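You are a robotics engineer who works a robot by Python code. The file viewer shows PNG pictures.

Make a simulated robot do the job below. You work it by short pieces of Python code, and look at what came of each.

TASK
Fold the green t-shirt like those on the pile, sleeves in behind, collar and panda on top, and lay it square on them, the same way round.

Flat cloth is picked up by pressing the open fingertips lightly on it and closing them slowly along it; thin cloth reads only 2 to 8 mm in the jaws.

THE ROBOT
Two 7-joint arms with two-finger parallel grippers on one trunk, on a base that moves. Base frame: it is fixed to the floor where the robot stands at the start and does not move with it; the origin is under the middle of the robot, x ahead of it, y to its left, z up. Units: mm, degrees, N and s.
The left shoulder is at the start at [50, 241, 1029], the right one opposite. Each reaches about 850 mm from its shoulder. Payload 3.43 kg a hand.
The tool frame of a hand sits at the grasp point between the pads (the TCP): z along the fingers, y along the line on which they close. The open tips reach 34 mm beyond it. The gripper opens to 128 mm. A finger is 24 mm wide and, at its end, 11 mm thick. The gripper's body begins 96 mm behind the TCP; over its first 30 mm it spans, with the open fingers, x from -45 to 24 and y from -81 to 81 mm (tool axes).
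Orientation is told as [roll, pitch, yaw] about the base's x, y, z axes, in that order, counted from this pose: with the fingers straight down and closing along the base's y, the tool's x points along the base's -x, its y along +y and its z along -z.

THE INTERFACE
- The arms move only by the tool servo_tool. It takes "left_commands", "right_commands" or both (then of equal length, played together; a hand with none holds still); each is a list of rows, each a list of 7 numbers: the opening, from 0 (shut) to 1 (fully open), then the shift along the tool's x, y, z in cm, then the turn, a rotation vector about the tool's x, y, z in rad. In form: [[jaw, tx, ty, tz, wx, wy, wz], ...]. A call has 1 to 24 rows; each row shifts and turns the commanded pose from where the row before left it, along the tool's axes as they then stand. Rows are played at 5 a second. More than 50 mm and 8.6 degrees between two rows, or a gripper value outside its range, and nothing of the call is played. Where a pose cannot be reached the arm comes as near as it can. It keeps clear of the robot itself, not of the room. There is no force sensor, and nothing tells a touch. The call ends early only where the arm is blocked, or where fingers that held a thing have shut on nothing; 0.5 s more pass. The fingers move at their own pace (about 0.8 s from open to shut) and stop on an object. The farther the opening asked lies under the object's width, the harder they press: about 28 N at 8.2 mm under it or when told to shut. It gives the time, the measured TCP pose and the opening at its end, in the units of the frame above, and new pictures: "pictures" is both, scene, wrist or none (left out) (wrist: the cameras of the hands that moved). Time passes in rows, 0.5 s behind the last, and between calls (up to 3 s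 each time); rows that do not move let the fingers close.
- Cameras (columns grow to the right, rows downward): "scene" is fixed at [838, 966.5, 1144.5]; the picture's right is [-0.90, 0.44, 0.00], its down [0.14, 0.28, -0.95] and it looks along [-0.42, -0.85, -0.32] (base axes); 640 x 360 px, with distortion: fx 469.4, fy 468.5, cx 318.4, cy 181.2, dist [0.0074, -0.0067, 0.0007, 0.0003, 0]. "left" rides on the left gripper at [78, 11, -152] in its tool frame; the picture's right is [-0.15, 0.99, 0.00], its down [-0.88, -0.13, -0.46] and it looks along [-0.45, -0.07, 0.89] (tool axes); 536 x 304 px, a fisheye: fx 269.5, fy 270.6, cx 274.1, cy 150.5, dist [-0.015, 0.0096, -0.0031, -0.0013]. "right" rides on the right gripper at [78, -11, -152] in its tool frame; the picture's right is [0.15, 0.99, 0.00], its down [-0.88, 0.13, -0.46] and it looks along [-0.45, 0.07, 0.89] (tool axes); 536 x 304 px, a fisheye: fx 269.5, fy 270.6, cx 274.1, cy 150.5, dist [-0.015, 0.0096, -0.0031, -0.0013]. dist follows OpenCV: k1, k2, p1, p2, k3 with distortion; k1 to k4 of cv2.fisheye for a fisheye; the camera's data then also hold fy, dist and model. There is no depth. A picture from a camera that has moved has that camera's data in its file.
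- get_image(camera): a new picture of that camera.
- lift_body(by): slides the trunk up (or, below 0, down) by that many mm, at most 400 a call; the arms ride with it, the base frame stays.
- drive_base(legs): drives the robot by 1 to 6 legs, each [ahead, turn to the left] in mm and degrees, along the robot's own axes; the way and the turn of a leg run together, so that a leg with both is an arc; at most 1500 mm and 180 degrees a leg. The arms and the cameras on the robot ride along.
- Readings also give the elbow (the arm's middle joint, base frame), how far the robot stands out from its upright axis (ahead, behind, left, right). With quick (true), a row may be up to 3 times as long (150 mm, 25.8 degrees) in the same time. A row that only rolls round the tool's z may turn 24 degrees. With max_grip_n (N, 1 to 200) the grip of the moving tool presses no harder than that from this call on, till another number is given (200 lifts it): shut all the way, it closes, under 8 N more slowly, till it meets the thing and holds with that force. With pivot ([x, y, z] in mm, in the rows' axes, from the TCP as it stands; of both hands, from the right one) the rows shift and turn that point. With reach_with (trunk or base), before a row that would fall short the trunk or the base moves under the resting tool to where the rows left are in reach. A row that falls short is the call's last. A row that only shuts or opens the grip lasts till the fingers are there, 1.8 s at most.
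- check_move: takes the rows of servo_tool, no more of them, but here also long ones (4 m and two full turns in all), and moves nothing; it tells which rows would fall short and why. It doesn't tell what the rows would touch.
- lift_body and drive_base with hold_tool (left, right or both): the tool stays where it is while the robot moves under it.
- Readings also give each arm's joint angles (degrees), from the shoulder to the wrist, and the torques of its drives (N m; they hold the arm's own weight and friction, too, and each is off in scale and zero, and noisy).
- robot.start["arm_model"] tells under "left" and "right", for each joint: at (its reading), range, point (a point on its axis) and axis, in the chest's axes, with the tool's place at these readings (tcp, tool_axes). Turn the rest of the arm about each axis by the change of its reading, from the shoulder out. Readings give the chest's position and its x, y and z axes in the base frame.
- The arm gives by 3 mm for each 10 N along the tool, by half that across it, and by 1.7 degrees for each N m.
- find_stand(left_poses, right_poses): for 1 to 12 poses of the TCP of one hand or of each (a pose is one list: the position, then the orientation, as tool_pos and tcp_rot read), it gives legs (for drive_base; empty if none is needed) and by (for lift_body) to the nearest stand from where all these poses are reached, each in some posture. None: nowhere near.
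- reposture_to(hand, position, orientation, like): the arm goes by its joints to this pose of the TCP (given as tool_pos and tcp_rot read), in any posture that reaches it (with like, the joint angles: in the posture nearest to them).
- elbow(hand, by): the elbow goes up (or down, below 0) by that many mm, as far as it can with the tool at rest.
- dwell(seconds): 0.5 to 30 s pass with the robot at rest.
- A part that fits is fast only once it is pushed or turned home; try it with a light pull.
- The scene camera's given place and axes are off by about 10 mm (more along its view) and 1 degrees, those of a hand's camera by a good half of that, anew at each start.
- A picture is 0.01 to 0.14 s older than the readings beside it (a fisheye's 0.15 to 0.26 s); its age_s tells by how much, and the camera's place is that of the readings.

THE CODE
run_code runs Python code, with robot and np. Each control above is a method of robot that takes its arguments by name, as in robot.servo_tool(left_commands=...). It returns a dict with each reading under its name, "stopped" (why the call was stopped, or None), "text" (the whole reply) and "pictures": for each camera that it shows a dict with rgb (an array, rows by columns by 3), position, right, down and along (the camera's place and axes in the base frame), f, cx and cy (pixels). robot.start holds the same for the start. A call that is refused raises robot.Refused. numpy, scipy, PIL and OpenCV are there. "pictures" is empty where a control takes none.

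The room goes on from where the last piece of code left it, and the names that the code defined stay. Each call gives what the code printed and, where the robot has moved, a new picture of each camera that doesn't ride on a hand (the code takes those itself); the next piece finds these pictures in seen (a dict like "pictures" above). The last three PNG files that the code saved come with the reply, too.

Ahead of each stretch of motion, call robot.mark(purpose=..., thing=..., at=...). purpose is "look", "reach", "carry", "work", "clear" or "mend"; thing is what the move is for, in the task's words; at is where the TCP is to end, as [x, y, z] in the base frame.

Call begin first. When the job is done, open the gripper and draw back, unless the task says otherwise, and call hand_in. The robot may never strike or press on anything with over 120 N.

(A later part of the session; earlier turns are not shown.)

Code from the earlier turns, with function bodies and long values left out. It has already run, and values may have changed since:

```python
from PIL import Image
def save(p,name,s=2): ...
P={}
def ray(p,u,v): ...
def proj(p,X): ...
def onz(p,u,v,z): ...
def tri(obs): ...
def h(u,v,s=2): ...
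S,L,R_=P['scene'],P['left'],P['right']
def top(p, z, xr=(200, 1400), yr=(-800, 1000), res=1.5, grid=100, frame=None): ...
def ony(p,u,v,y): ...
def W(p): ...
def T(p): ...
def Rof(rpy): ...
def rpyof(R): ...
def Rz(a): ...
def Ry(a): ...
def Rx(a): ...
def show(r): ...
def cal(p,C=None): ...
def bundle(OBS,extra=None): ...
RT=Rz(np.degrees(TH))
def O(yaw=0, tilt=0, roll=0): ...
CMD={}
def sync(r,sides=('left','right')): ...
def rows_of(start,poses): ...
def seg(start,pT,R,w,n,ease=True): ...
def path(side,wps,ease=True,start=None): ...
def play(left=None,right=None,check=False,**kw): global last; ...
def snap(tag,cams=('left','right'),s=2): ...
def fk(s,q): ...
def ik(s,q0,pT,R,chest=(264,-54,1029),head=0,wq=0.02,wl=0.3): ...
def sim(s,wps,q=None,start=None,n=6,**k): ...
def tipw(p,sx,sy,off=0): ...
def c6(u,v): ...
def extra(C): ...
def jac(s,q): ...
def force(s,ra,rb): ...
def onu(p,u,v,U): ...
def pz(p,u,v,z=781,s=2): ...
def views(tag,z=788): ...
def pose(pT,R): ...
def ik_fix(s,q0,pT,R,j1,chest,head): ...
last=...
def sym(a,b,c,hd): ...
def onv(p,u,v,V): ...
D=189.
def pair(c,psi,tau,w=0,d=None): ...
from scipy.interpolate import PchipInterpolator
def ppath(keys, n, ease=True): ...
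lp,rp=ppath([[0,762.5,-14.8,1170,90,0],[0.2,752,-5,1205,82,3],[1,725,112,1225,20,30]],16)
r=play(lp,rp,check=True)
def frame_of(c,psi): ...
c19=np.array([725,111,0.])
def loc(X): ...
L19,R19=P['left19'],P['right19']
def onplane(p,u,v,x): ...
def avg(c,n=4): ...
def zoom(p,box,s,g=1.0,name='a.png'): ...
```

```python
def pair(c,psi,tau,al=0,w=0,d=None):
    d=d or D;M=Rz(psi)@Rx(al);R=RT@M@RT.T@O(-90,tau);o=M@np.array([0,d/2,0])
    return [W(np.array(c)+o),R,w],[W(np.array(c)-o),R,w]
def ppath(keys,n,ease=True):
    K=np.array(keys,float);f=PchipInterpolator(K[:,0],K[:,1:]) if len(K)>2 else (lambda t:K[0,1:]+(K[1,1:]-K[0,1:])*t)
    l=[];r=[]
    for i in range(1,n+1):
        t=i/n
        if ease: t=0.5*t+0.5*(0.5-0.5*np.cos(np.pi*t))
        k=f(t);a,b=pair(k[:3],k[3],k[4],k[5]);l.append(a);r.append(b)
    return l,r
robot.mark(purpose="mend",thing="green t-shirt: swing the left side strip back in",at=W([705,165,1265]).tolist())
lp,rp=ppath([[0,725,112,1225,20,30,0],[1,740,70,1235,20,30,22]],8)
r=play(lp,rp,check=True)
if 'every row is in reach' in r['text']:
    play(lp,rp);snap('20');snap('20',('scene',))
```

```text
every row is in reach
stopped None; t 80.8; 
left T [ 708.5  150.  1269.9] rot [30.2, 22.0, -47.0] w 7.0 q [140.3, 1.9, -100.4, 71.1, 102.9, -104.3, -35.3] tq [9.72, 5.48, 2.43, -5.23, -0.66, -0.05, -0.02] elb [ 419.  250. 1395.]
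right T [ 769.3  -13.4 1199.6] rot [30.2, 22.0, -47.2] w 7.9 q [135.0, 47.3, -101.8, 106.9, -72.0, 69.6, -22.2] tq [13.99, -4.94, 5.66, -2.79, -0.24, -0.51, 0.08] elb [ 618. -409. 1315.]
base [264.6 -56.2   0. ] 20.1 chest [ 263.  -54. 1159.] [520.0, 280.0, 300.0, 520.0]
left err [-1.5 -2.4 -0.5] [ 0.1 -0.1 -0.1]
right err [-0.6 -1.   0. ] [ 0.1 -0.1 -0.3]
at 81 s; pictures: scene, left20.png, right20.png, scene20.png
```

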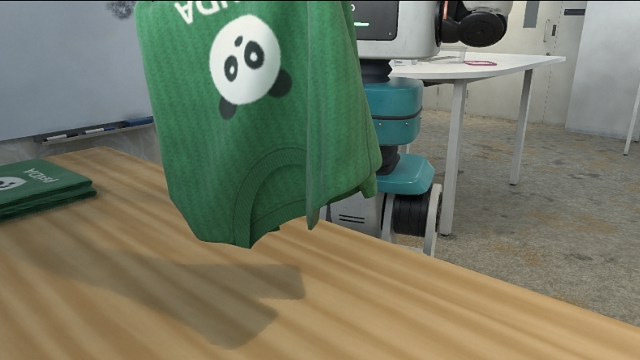

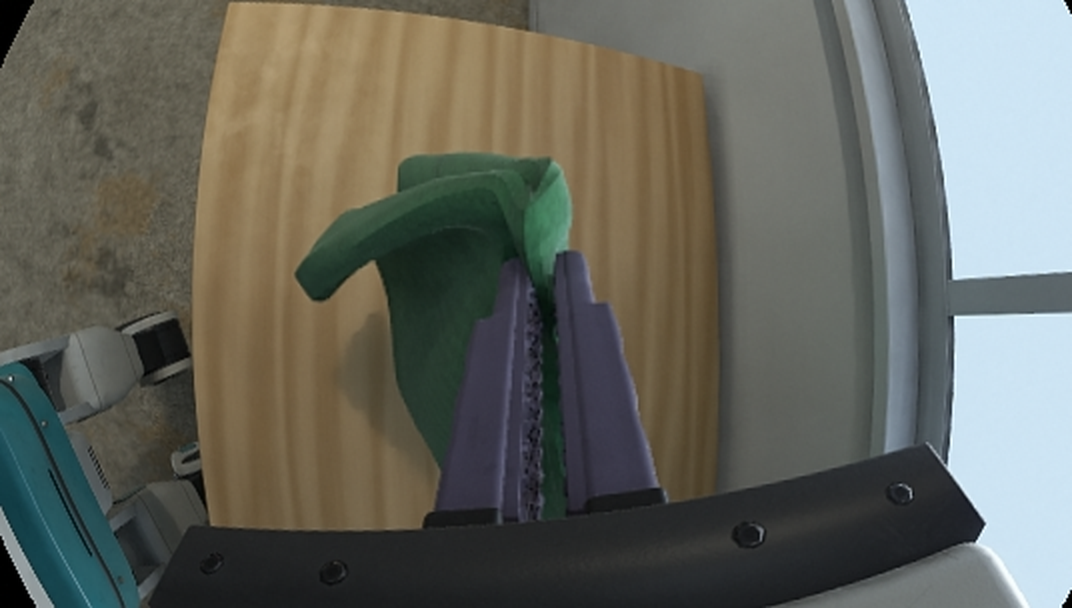

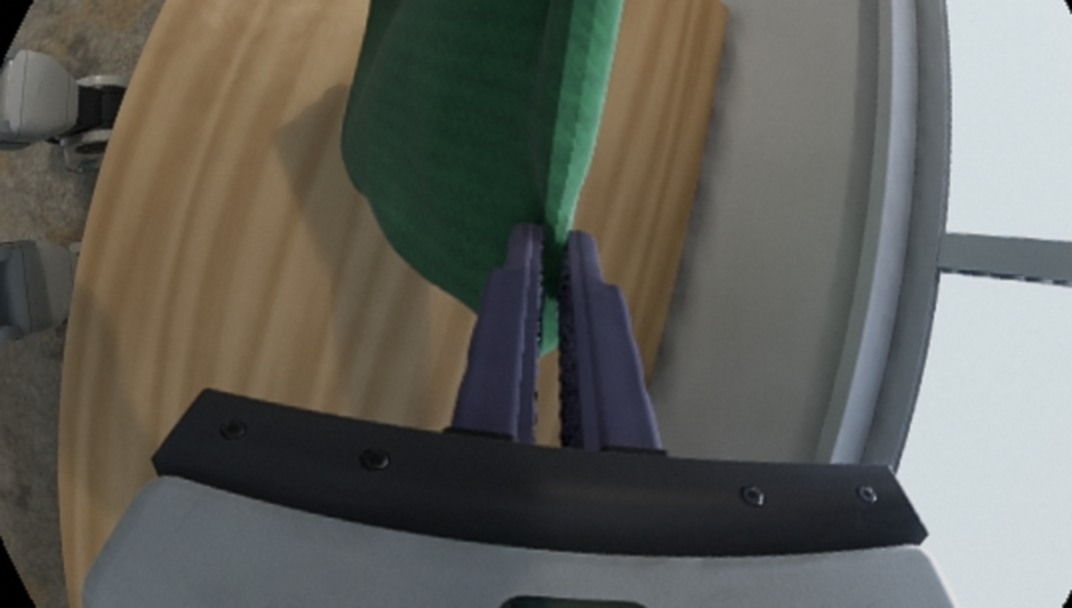

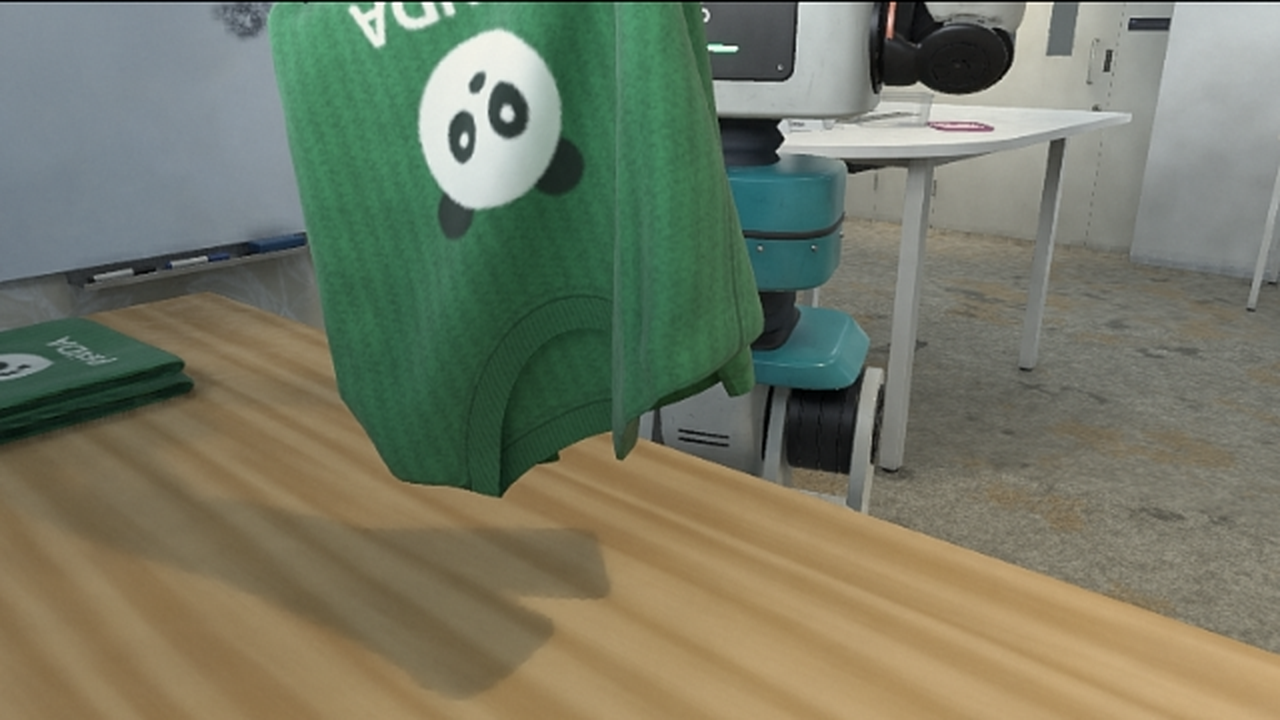

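```python
def ppath2(keys,n,ease=True):
    # t,u,v,z,psi,tauL,tauR,alpha ; u,v,z is the middle between the fingertips
    K=np.array(keys,float);f=PchipInterpolator(K[:,0],K[:,1:]);l=[];r=[]
    for i in range(1,n+1):
        t=i/n
        if ease: t=0.5*t+0.5*(0.5-0.5*np.cos(np.pi*t))
        k=f(t);a=pair(k[:3],k[3],k[4],k[6])[0];b=pair(k[:3],k[3],k[5],k[6])[1]
        for x in (a,b): x[0]=x[0]-34*x[1][:,2]
        l.append(a);r.append(b)
    return l,r
def tipmid(): return T(np.mean([CMD[s][0]+34*CMD[s][1][:,2] for s in('left','right')],0))
m=tipmid();print(m)
lp1,rp1=ppath2([[0,*m,20,30,30,22],[0.5,715,250,1190,55,40,40,6],[1,655,375,1145,90,48,48,0]],14)
lp2,rp2=ppath2([[0,655,375,1145,90,48,48,0],[0.14,655,315,1105,90,45,46,0],[0.3,655,235,1065,90,38,44,0],[1,655,-40,806,90,10,35,0]],24)
def chk(l,r):
    # check long paths with every 2nd pose
    return play(l[1::2] if l else None,r[1::2] if r else None,check=True)
chk(lp1+lp2,rp1+rp2);
```

```text
[ 752.20221026   86.17937766 1207.69919775]
every row is in reach
at 83 s; pictures: scene
```

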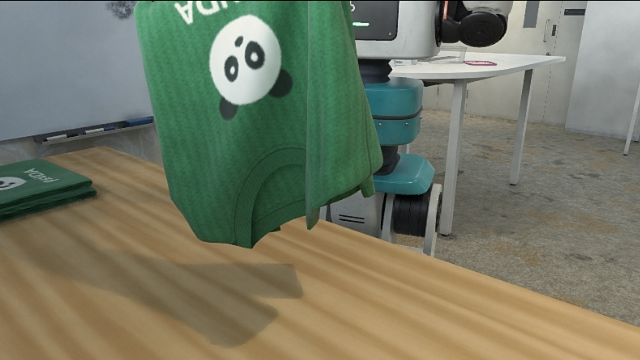

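```python
robot.mark(purpose="mend",thing="green t-shirt: lay the packet on the table to grip it anew",at=W([750,-60,834]).tolist())
lp1,rp1=ppath2([[0,*m,20,30,30,22],[0.5,715,250,1190,55,40,40,8],[1,655,375,1145,90,48,48,0]],18)
play(lp1,rp1);snap('21');snap('21',('scene',))
```

```text
stopped None; t 87.4; 
left T [ 560.7  349.1 1166.9] rot [48.1, 0.2, 22.7] w 6.8 q [147.3, 26.8, -123.6, 112.4, 101.8, -107.9, 42.0] tq [8.2, -0.45, 2.86, -5.3, -0.57, -0.73, 0.01] elb [ 337.  363. 1392.]
right T [ 749.5  349.3 1167.6] rot [48.2, -0.1, 22.9] w 7.9 q [106.5, -9.9, -83.5, 39.9, -66.5, 58.8, -110.6] tq [23.3, 2.62, 4.5, 0.03, 0.11, -0.91, 0.08] elb [ 640.  -95. 1246.]
base [264.6 -56.3   0. ] 20.1 chest [ 263.  -54. 1159.] [620.0, 280.0, 440.0, 300.0]
left err [ 0.2 -0.7 -0.9] [ 0.   0.2 -0.3]
right err [-0.  -0.4 -0.2] [ 0.2 -0.  -0.1]
at 88 s; pictures: scene, left21.png, right21.png, scene21.png
```

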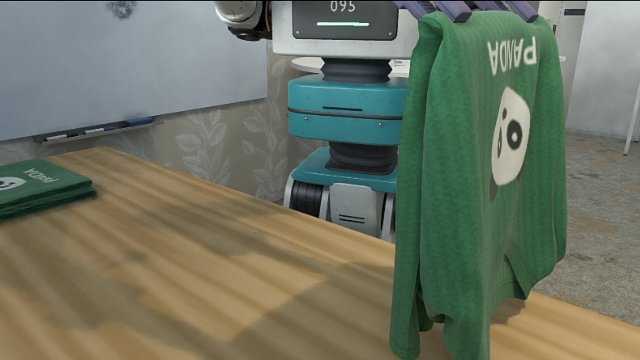

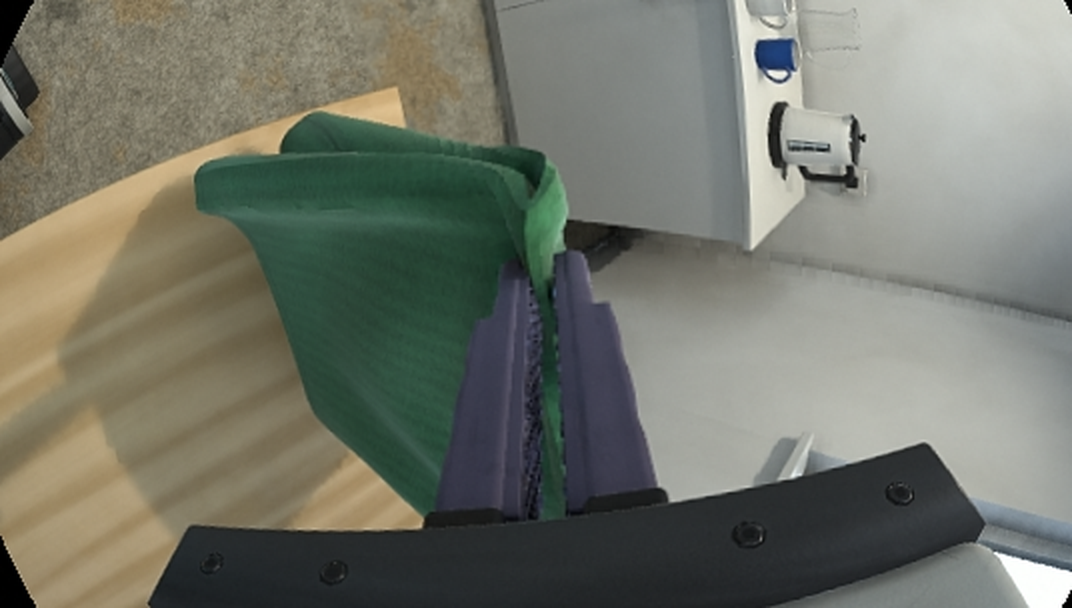

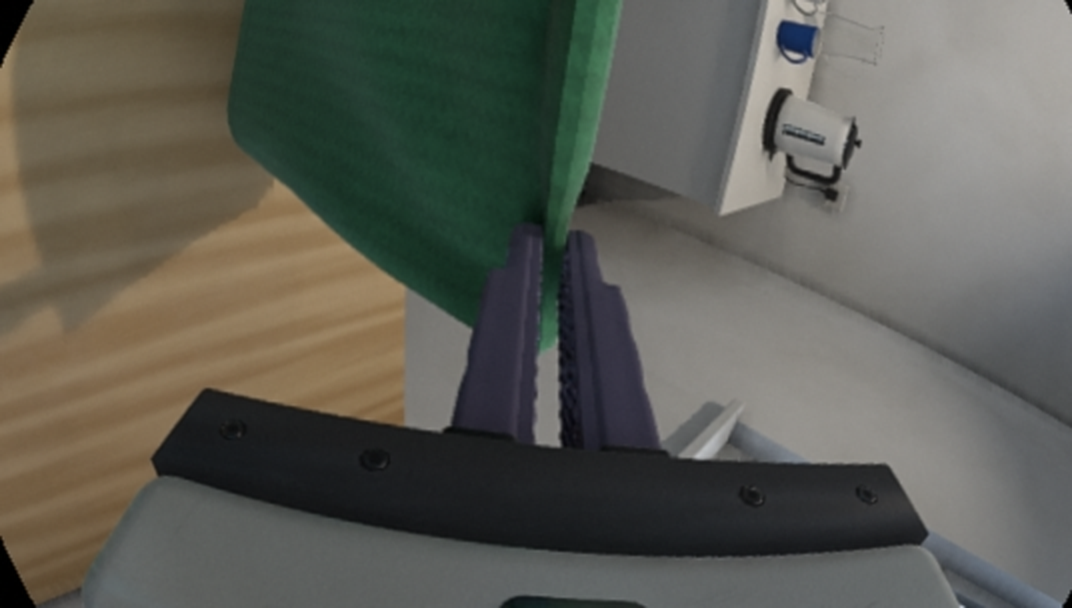

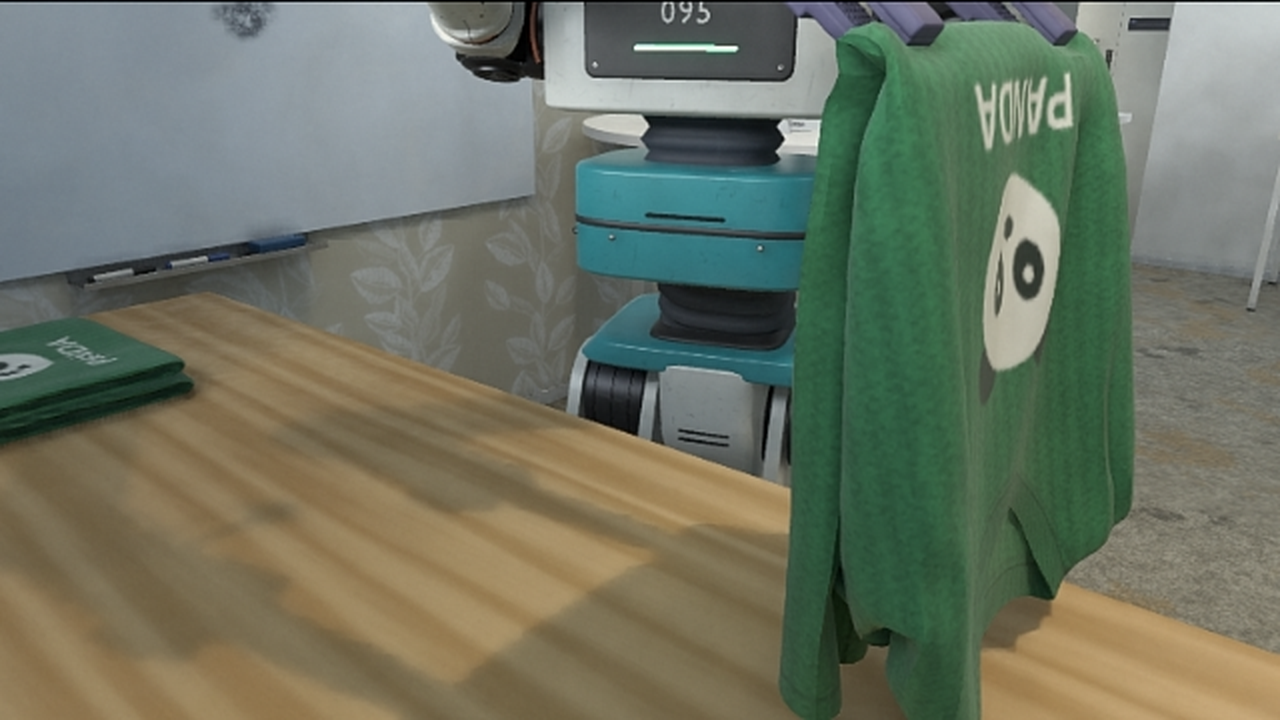

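```python
play(lp2,rp2);snap('22');snap('22',('scene',),0)
def views2(tag,z=795,xr=(420,920),yr=(-150,450)):
    ims=[np.array(top(cal(P[c+tag]),z,xr,yr,1.0,50,W)) for c in ('left','right','scene')]
    Image.fromarray(np.vstack([np.hstack(ims[:2]),np.hstack([ims[2],ims[2]*0])])).save('a.png')
views2('22')
```

```text
stopped None; t 94.8; 
left T [559.2 -46.6 838.9] rot [10.1, -0.2, 22.7] w 6.7 q [99.3, -17.8, -112.4, 95.1, 97.0, -74.4, 89.2] tq [8.28, 2.04, 4.53, -0.26, 0.2, 0.1, 0.03] elb [ 535.  183. 1199.]
right T [748.8 -59.7 833.2] rot [35.1, -0.1, 23.0] w 7.9 q [83.8, 61.1, -107.6, 109.3, -82.9, 37.2, -120.6] tq [14.67, 1.13, 5.78, 1.99, 0.0, -0.44, 0.07] elb [ 638. -453. 1135.]
base [264.6 -56.2   0. ] 20.1 chest [ 263.  -54. 1160.] [480.0, 280.0, 300.0, 570.0]
left err [-1.3 -0.7 -0.6] [ 0.2 -0.1 -0.3]
right err [-0.7 -0.2 -0.7] [ 0.1 -0.1  0. ]
at 95 s; pictures: scene, left22.png, right22.png, a.png
```

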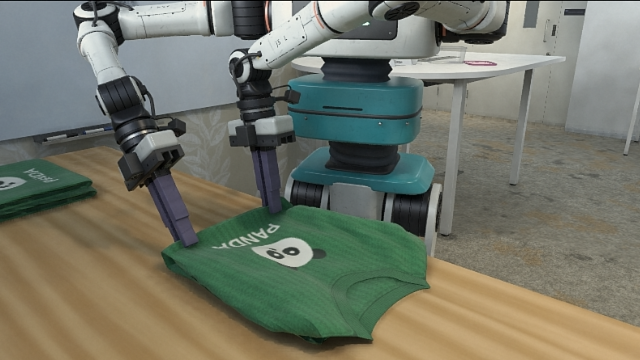

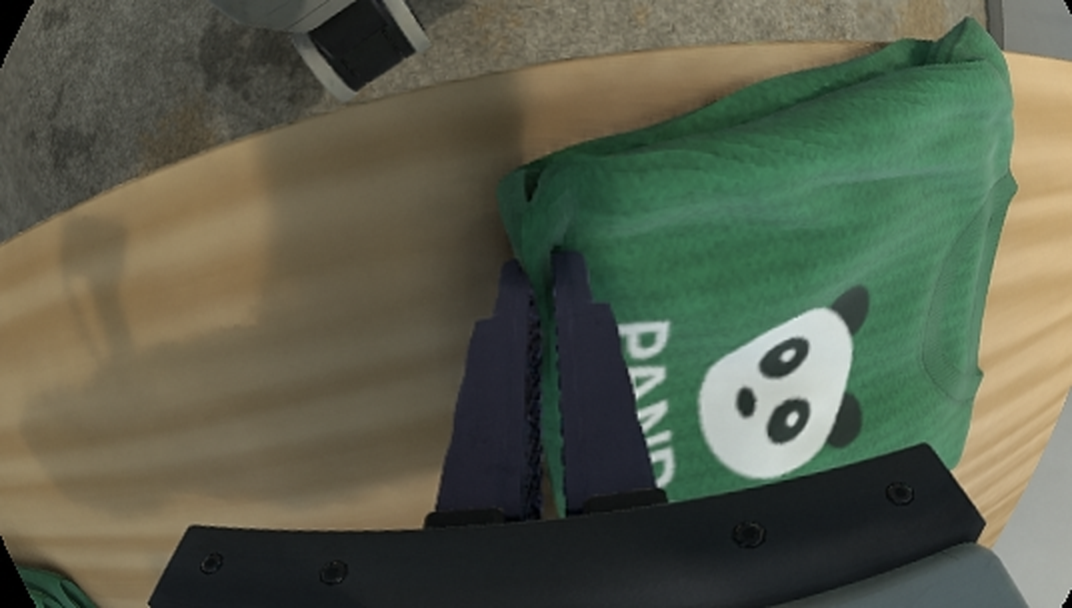

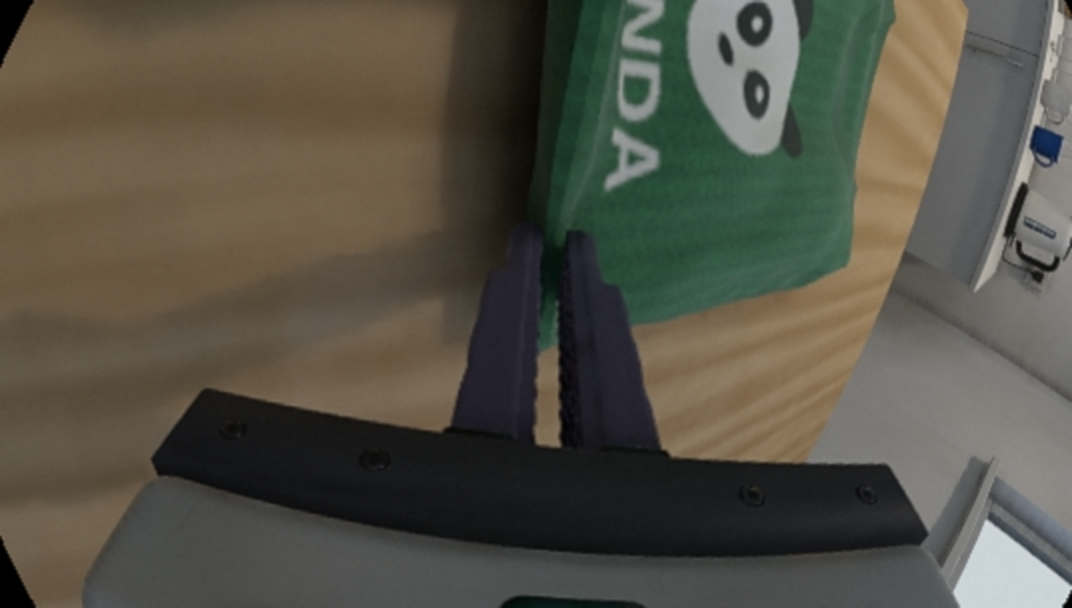

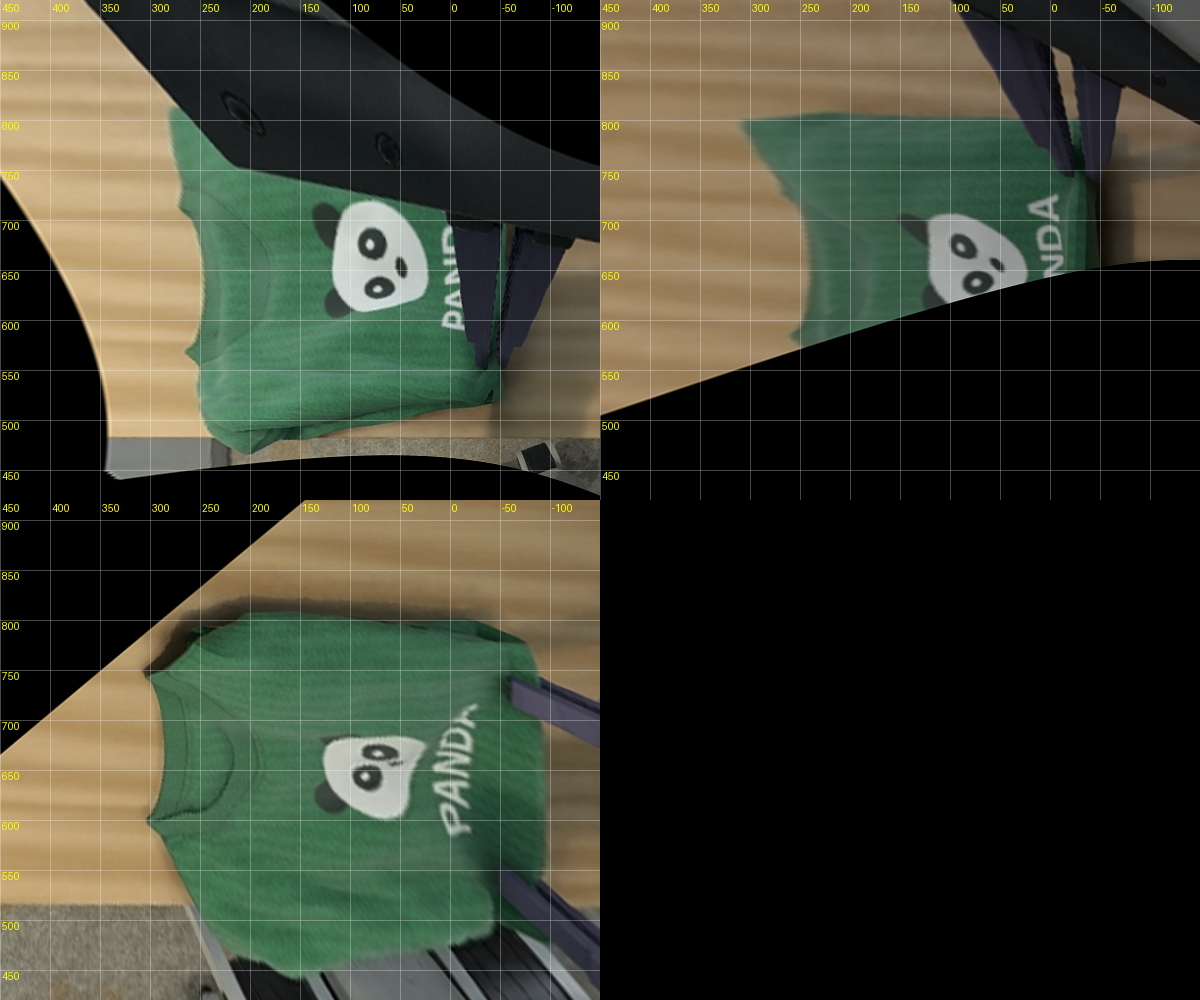

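```python
Sa=avg('scene',6);P['scene22']=Sa
zoom(Sa,(150,180,450,360),4,1.5,'a.png')
zoom(avg('left',4),(240,0,536,260),4,1.5,'b.png')
L22,R22=P['left22'],P['right22']
for nm,o in [('neck near',[(Sa,860,576),(L22,1017,188)]),('neck far',[(Sa,742,684),(L22,982,378)]),('eye near',[(Sa,582,502),(L22,787,356)]),('nose',[(L22,746,402),(R22,726,47)])]:
    X,e=tri([(cal(p),*h(u,v)) for p,u,v in o]);print(nm,T(X).round(),e)
```

```text
neck near [576. 293. 779.] [0.5, 0.5]
neck far [733. 296. 781.] [0.4, 0.4]
eye near [636.  76. 790.] [0.2, 0.2]
nose [654.  51. 795.] [1.4, 1.4]
at 95 s; pictures: a.png, b.png
```

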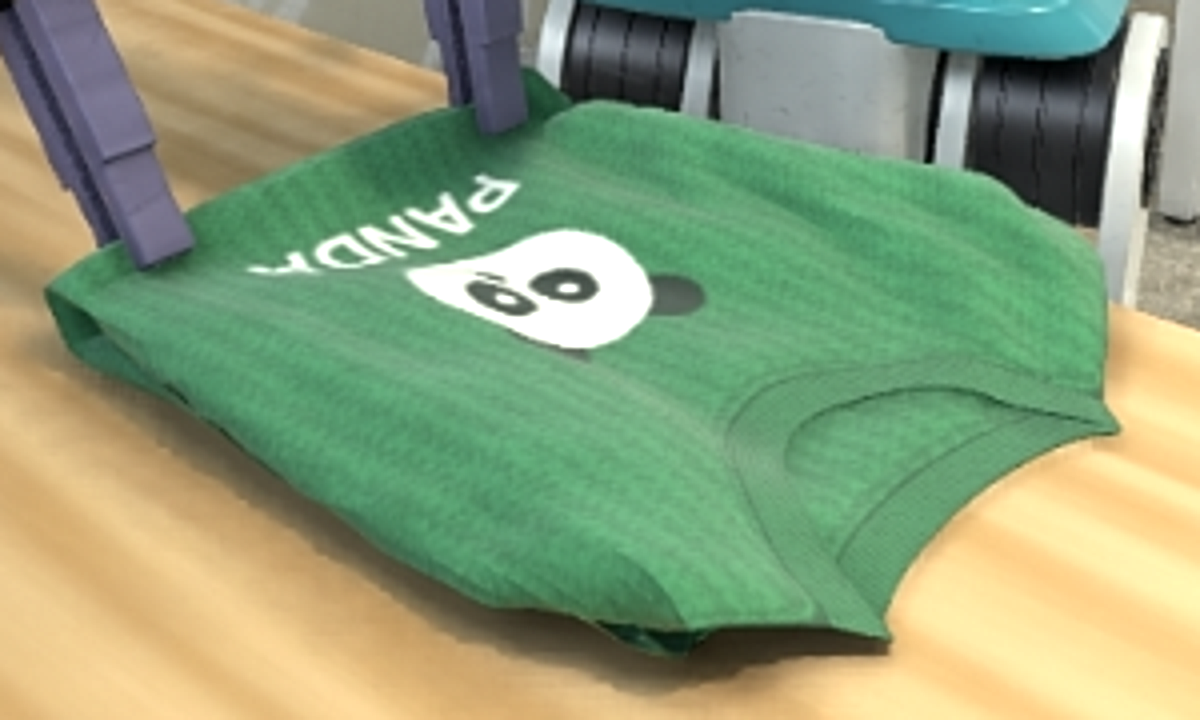

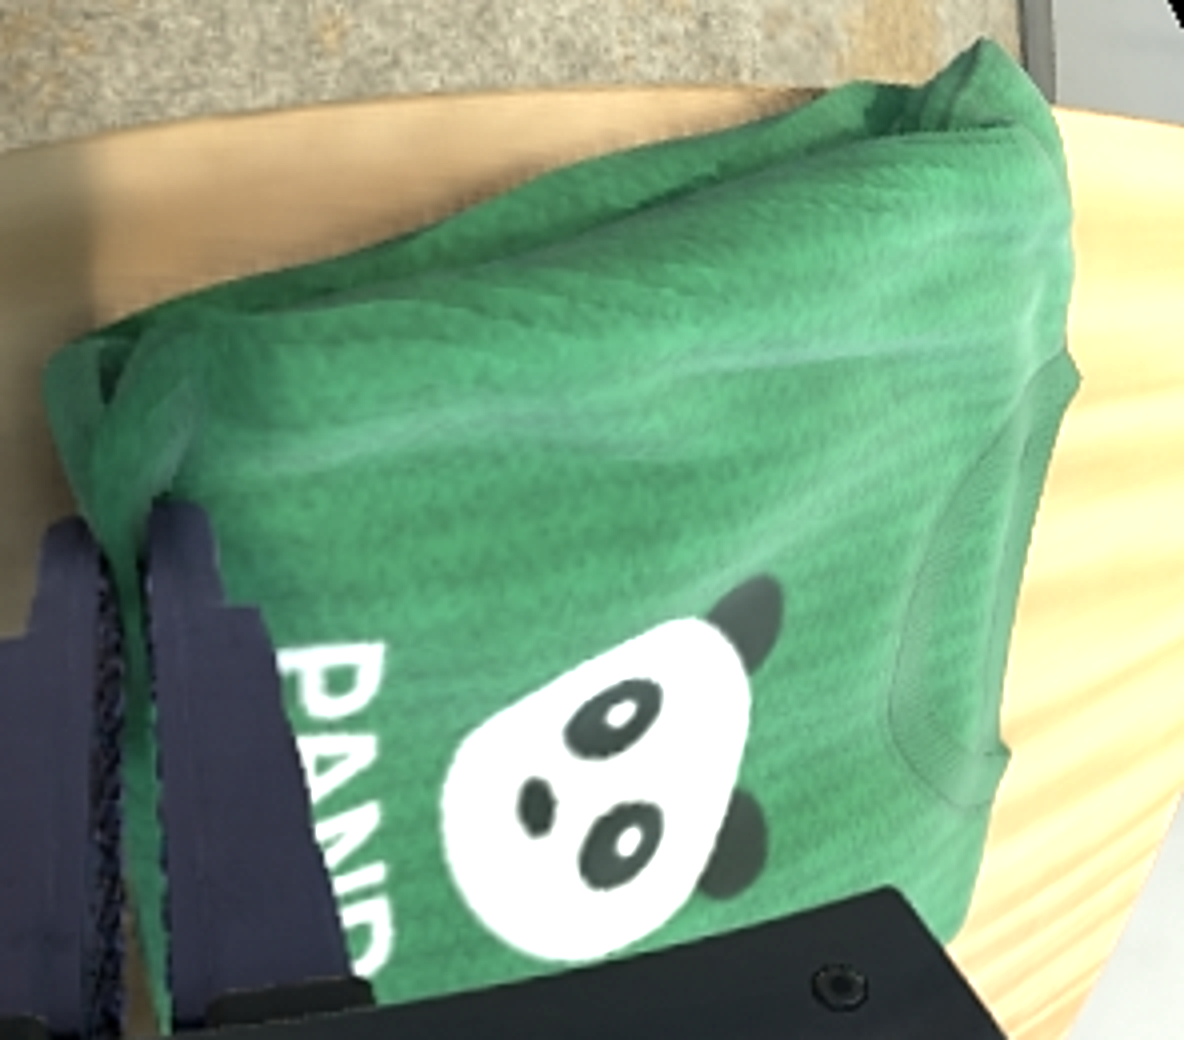

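```python
print('hem corner piece',pz(Sa,322,342,783,1),pz(Sa,305,337,783,1),'edge',pz(Sa,273,331,803,1),pz(Sa,225,304,803,1),pz(Sa,322,336,800,1))
robot.mark(purpose="mend",thing="green t-shirt: grip the right edge at the collar end",at=W([784,222,822]).tolist())
c=T(CMD['left'][0])
lp=path('left',[(c,None,18,1),(c+[0,-2,1],None,32,2),(c+[0,-10,30],None,34,2),(c+[12,0,75],O(-6,0,5),44,2)],ease=False)
lp+=path('left',[([784,222,895],O(-90),72,14)],start=lp[-1])
r=play(lp+seg(lp[-1],[784,222,820],None,72,1),check=True)
if 'every row is in reach' in r['text']:
    play(lp);snap('23',('left',));snap('23',('right','scene'),0);views2('23')
```

```text
hem corner piece [773. 253. 783.] [779. 232. 783.] edge [814. 213. 803.] [814. 127. 803.] [781. 260. 800.]
every row is in reach
stopped None; t 100.1; 
left T [783.6 220.2 894.9] rot [0.2, -0.2, -67.3] w 72.7 q [92.1, 10.2, -100.6, 56.1, 97.5, -82.4, -65.2] tq [14.54, 0.66, 3.7, -0.56, -0.07, 0.1, 0.04] elb [ 505.  329. 1166.]
right T [748.8 -59.6 833.5] rot [35.0, -0.1, 23.0] w 7.9 q [83.9, 61.2, -107.6, 109.4, -83.0, 37.4, -120.4] tq [14.12, 0.61, 6.17, 1.83, 0.1, -0.46, 0.08] elb [ 638. -453. 1135.]
base [264.6 -56.2   0. ] 20.1 chest [ 263.  -54. 1159.] [650.0, 280.0, 350.0, 570.0]
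left err [-0.4 -1.8 -0.1] [-0.1 -0.3 -0.3]
right err [-0.7 -0.1 -0.4] [ 0.  -0.1  0. ]
at 100 s; pictures: scene, left23.png, a.png
```

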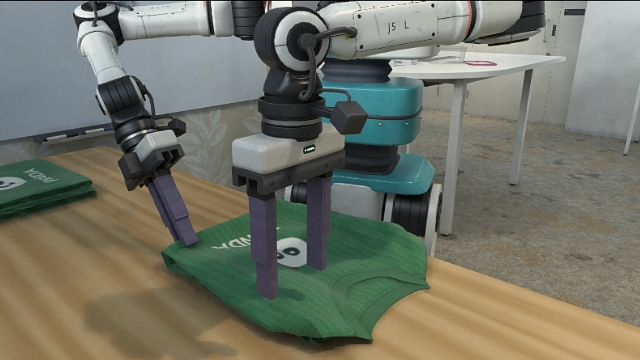

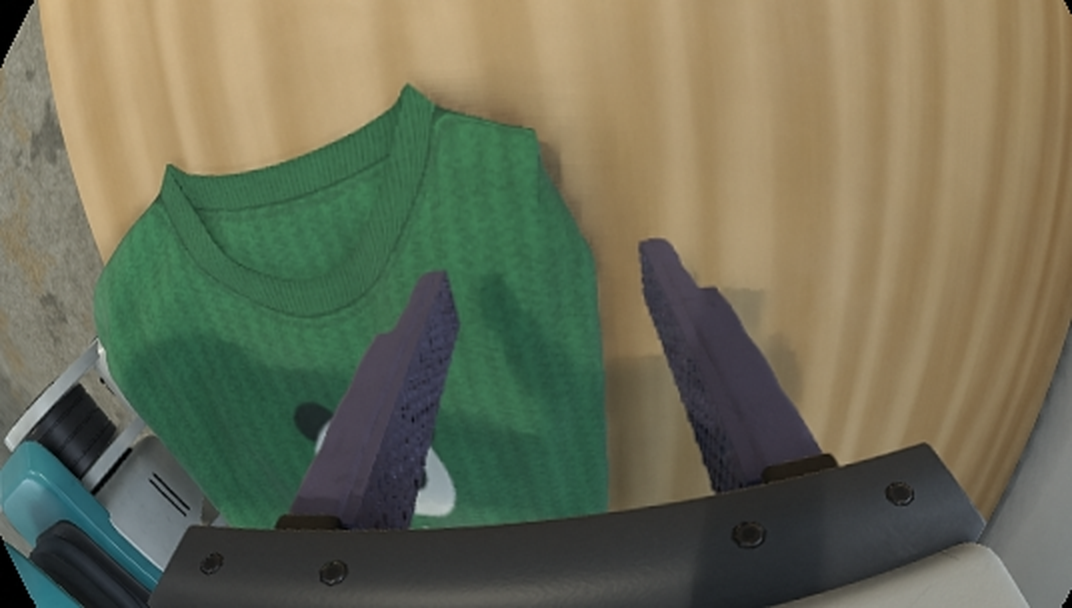

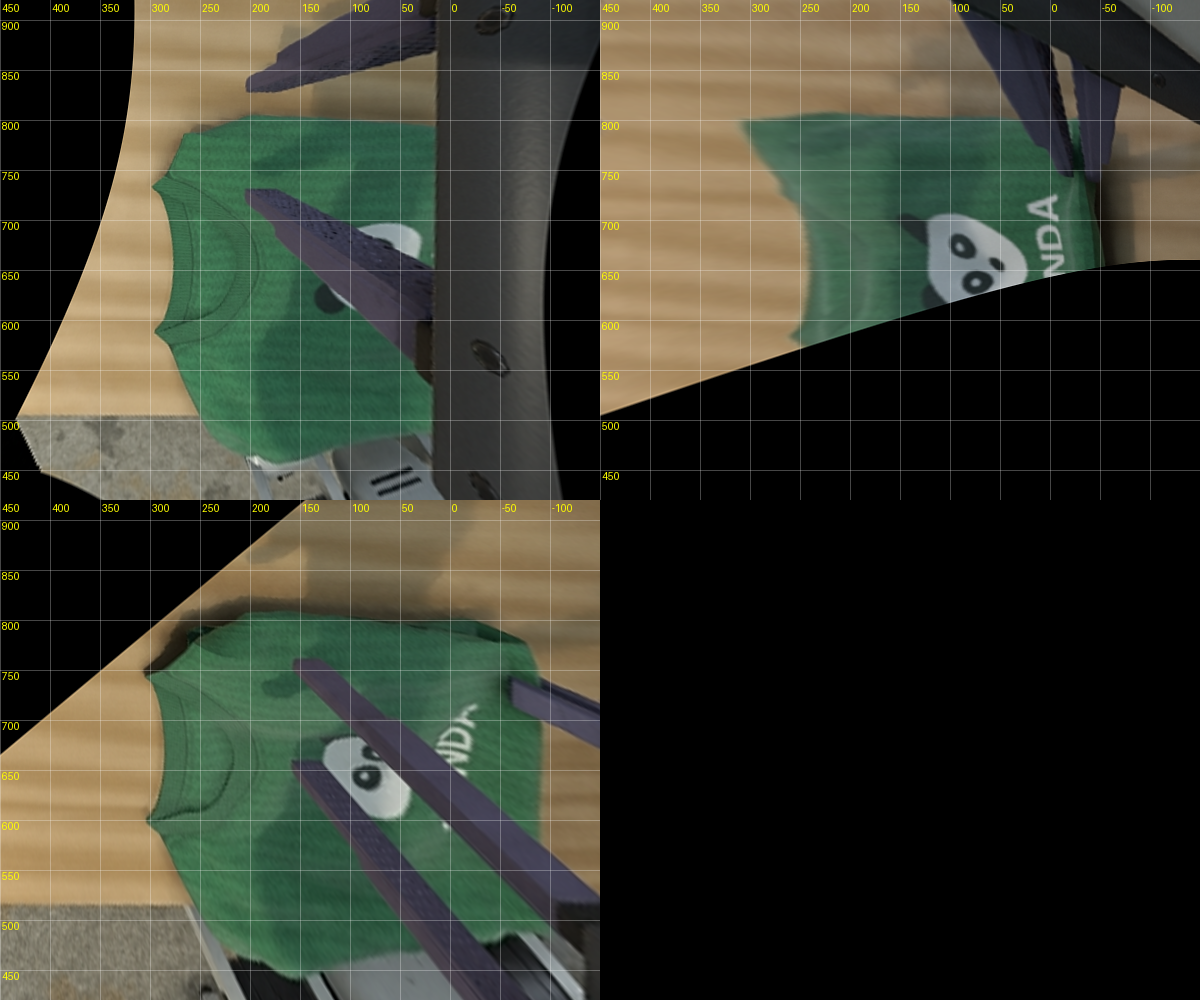

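```python
def edgepose(uin,v,zin,w,t):
    s,c=np.sin(np.radians(t)),np.cos(np.radians(t));ww=max(w,12)
    return [uin+ww/2*c+34*s,v,zin-ww/2*s+34*c],O(-90,-t),w
lp=path('left',[(*edgepose(744,224,800,68,4),5),(*edgepose(744,224,785.5,68,4),4)])
r=play(lp,check=True)
if 'every row is in reach' in r['text']:
    ra=last;rb=play(lp);print(force('left',ra,rb));snap('24',('left','scene'))
```

```text
every row is in reach
stopped None; t 102.6; 
left T [780.  222.1 819.7] rot [-4.4, -0.1, -67.2] w 67.1 q [84.2, 4.2, -103.1, 43.3, 97.4, -80.6, -71.5] tq [12.28, -0.06, 2.23, -0.82, -0.18, 0.55, 0.01] elb [ 516.  299. 1123.]
right T [748.5 -59.7 833.6] rot [35.0, -0.2, 23.0] w 7.9 q [83.9, 61.1, -107.6, 109.4, -83.0, 37.3, -120.4] tq [14.85, 0.42, 5.92, 2.05, 0.07, -0.35, 0.08] elb [ 638. -452. 1135.]
base [264.6 -56.2   0. ] 20.1 chest [ 263.  -54. 1159.] [660.0, 280.0, 310.0, 570.0]
left err [-0.3 -1.9  2.7] [-0.2  0.3 -0.2]
right err [-1.  -0.2 -0.3] [ 0.1 -0.2 -0. ]
[-1.5  0.4  6.2]
at 103 s; pictures: scene, left24.png, scene24.png
```

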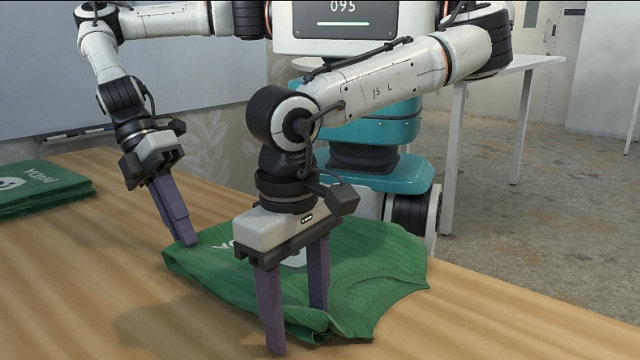

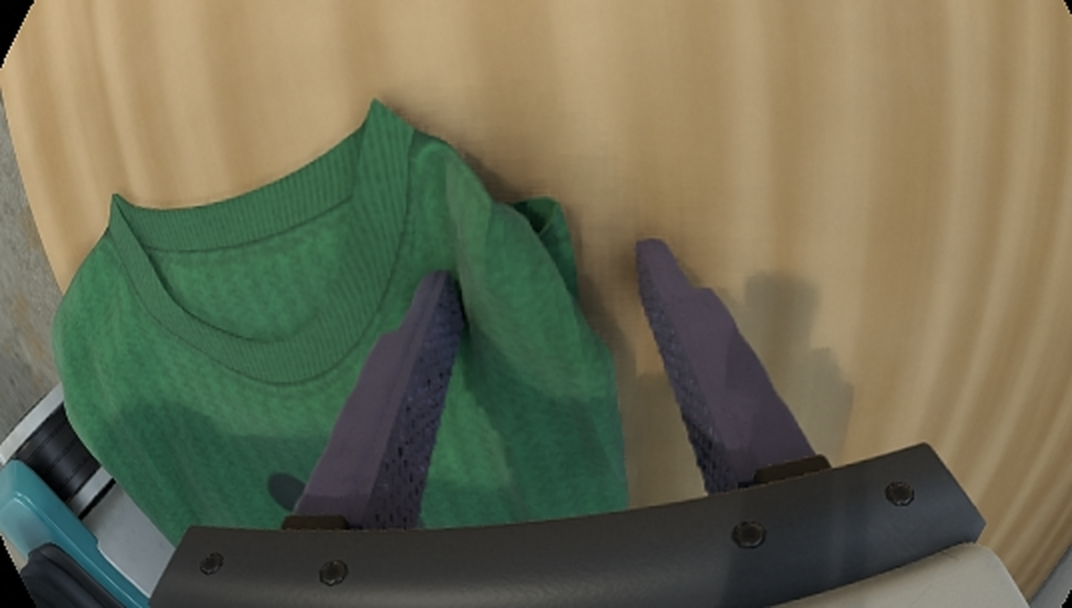

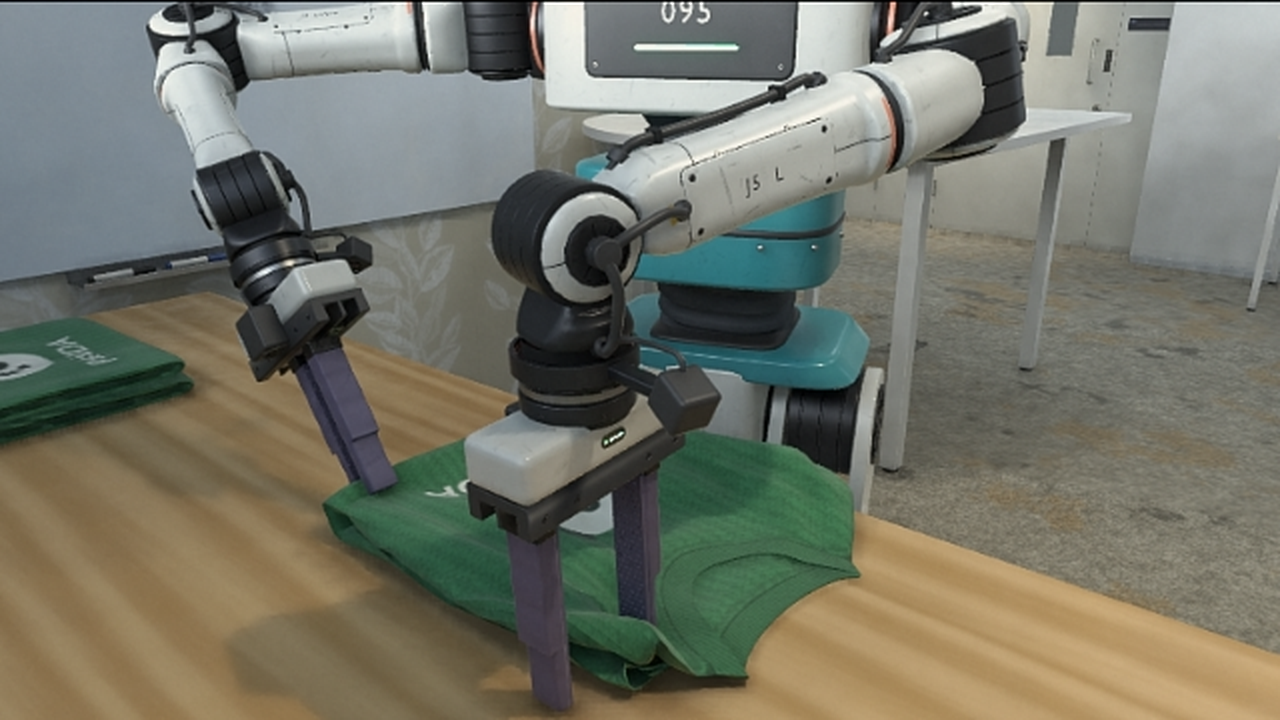

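```python
lp=path('left',[(*edgepose(744,224,786,w,t),1) for w,t in ((61,4.5),(54,5.2),(47,6),(40,7),(33,8),(26,8.5),(19,9),(12,9),(5,9),(0,9))],ease=False)
play(lp);snap('25',('left','scene'))
```

```text
stopped None; t 109.7; 
left T [756.9 221.8 821.7] rot [-8.5, -0.2, -67.1] w 9.0 q [84.3, 6.0, -102.7, 47.0, 98.2, -84.3, -69.8] tq [11.09, 0.3, 1.86, -0.23, 0.0, -0.38, 0.02] elb [ 512.  308. 1124.]
right T [748.7 -59.8 833.6] rot [35.0, -0.2, 23.0] w 7.9 q [83.9, 61.1, -107.6, 109.4, -83.0, 37.4, -120.4] tq [14.87, 0.67, 5.96, 2.16, 0.1, -0.37, 0.08] elb [ 638. -453. 1135.]
base [264.6 -56.2   0. ] 20.1 chest [ 263.  -54. 1159.] [650.0, 280.0, 320.0, 570.0]
left err [ 1.7 -2.2  3.1] [ 0.  -0.5 -0.1]
right err [-0.8 -0.3 -0.3] [ 0.1 -0.2 -0. ]
at 110 s; pictures: scene, left25.png, scene25.png
```

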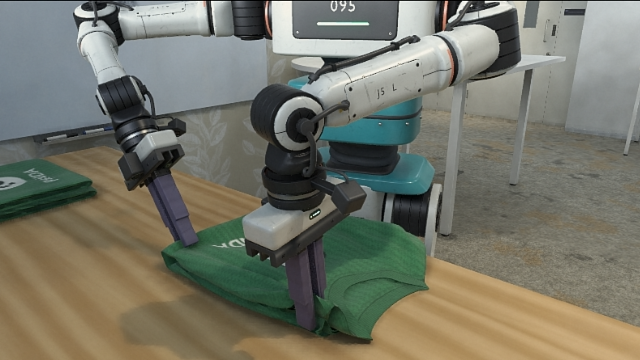

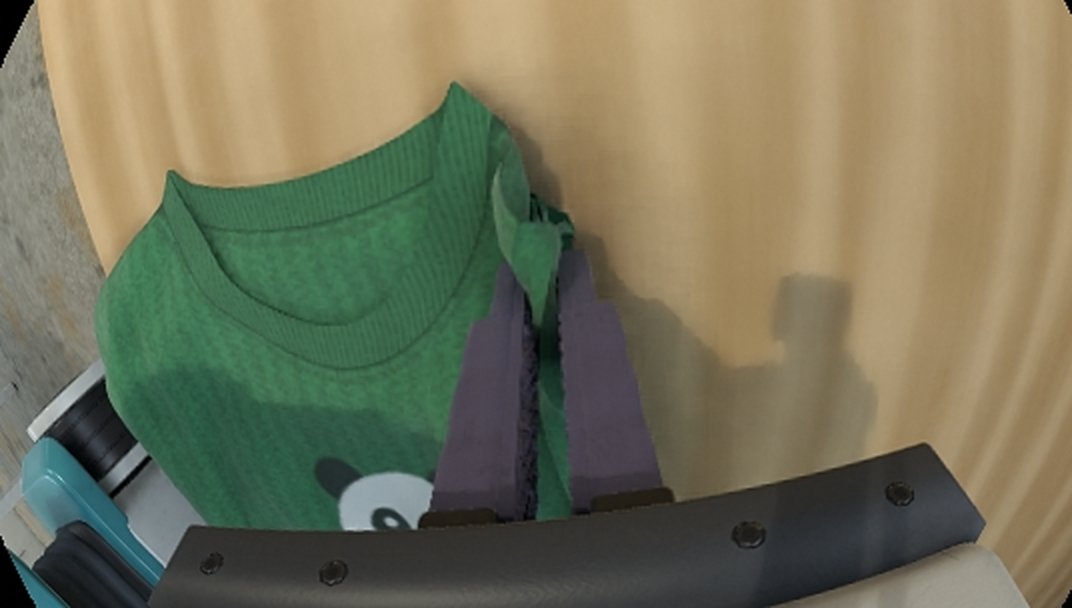

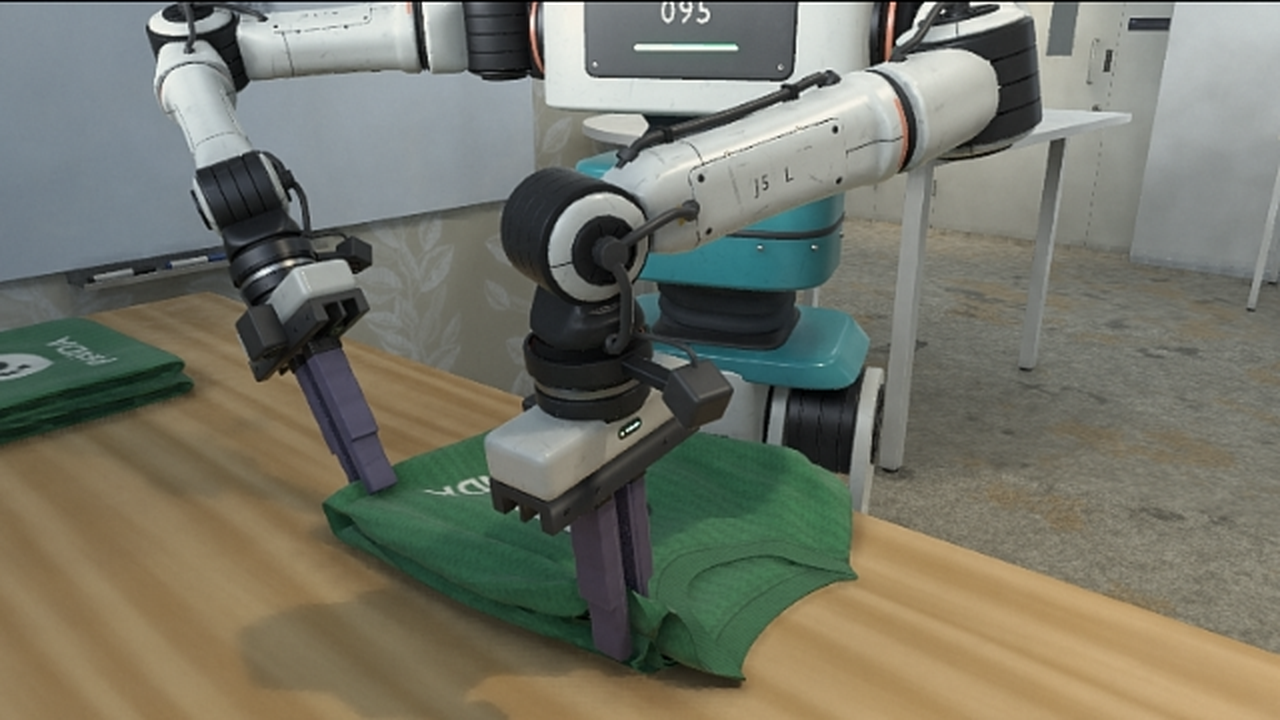

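```python
def side(pr,psi,tau,al,beta,gam,dl=(264,0,0)):
    # pr: right fingertip (table frame); dl: left fingertip relative to it in the packet's axes
    M=Rz(psi);Rr=RT@M@Rx(al)@RT.T@O(-90,tau);Rl=RT@M@Rx(beta)@RT.T@O(-180,gam)
    pl=np.array(pr,float)+M@np.array(dl,float)
    return [W(pl)-34*Rl[:,2],Rl,0],[W(pr)-34*Rr[:,2],Rr,0]
def spath(keys,n,ease=True):
    # t,u,v,z,psi,tau,al,beta,gam,d1,d2,d3
    K=np.array(keys,float);f=PchipInterpolator(K[:,0],K[:,1:]) if len(K)>2 else (lambda t:K[0,1:]+(K[1,1:]-K[0,1:])*t)
    l=[];r=[]
    for i in range(1,n+1):
        t=i/n
        if ease: t=0.5*t+0.5*(0.5-0.5*np.cos(np.pi*t))
        k=f(t);a,b=side(k[:3],*k[3:8],k[8:11]);l.append(a);r.append(b)
    return l,r
tl,tr=[T(CMD[s][0]+34*CMD[s][1][:,2]) for s in('left','right')];print(tl,tr,Rz(-90)@(tl-tr))
K0=[*tr,90,35,0,9,0,*(Rz(-90)@(tl-tr))]
a,b=side(K0[:3],*K0[3:8],K0[8:]);print(np.abs(a[1]-CMD['left'][1]).max(),np.abs(b[1]-CMD['right'][1]).max())
K1=[710,-40,990,90,33,-15,0,0,266,12,-5]
robot.mark(purpose="mend",thing="green t-shirt: hang the packet from its right edge",at=W([660,-55,1320]).tolist())
lp,rp=spath([[0,*K0],[1,*K1]],9)
r=play(lp,rp,check=True)
if 'every row is in reach' in r['text']:
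    play(lp,rp);snap('26');snap('26',('scene',))
```

```text
[749.92613004 224.         785.06139321] [749.5 -40.  806. ] [264.          -0.42613004 -20.93860679]
7.771561172376096e-16 0.0
every row is in reach
stopped None; t 112.0; 
left T [ 698.1  224.8 1018.9] rot [0.2, 0.0, -67.1] w 7.7 q [106.5, 25.3, -96.7, 83.8, 104.6, -91.9, -52.4] tq [12.5, -0.02, 4.82, -2.25, -0.09, -0.27, 0.0] elb [ 448.  393. 1239.]
right T [ 702.4  -58.8 1017.2] rot [33.1, -15.1, 22.7] w 7.9 q [107.1, 68.9, -97.4, 134.6, -91.8, 57.7, -95.3] tq [11.04, -3.21, 5.41, -0.39, -0.15, -0.48, 0.02] elb [ 608. -485. 1195.]
base [264.6 -56.2   0. ] 20.1 chest [ 263.  -54. 1159.] [570.0, 280.0, 420.0, 580.0]
left err [ 0.1 -1.2 -0.1] [ 0.1 -0.2 -0.1]
right err [-0.3 -0.3 -0.3] [ 0.1 -0.1 -0.3]
at 112 s; pictures: scene, left26.png, right26.png, scene26.png
```

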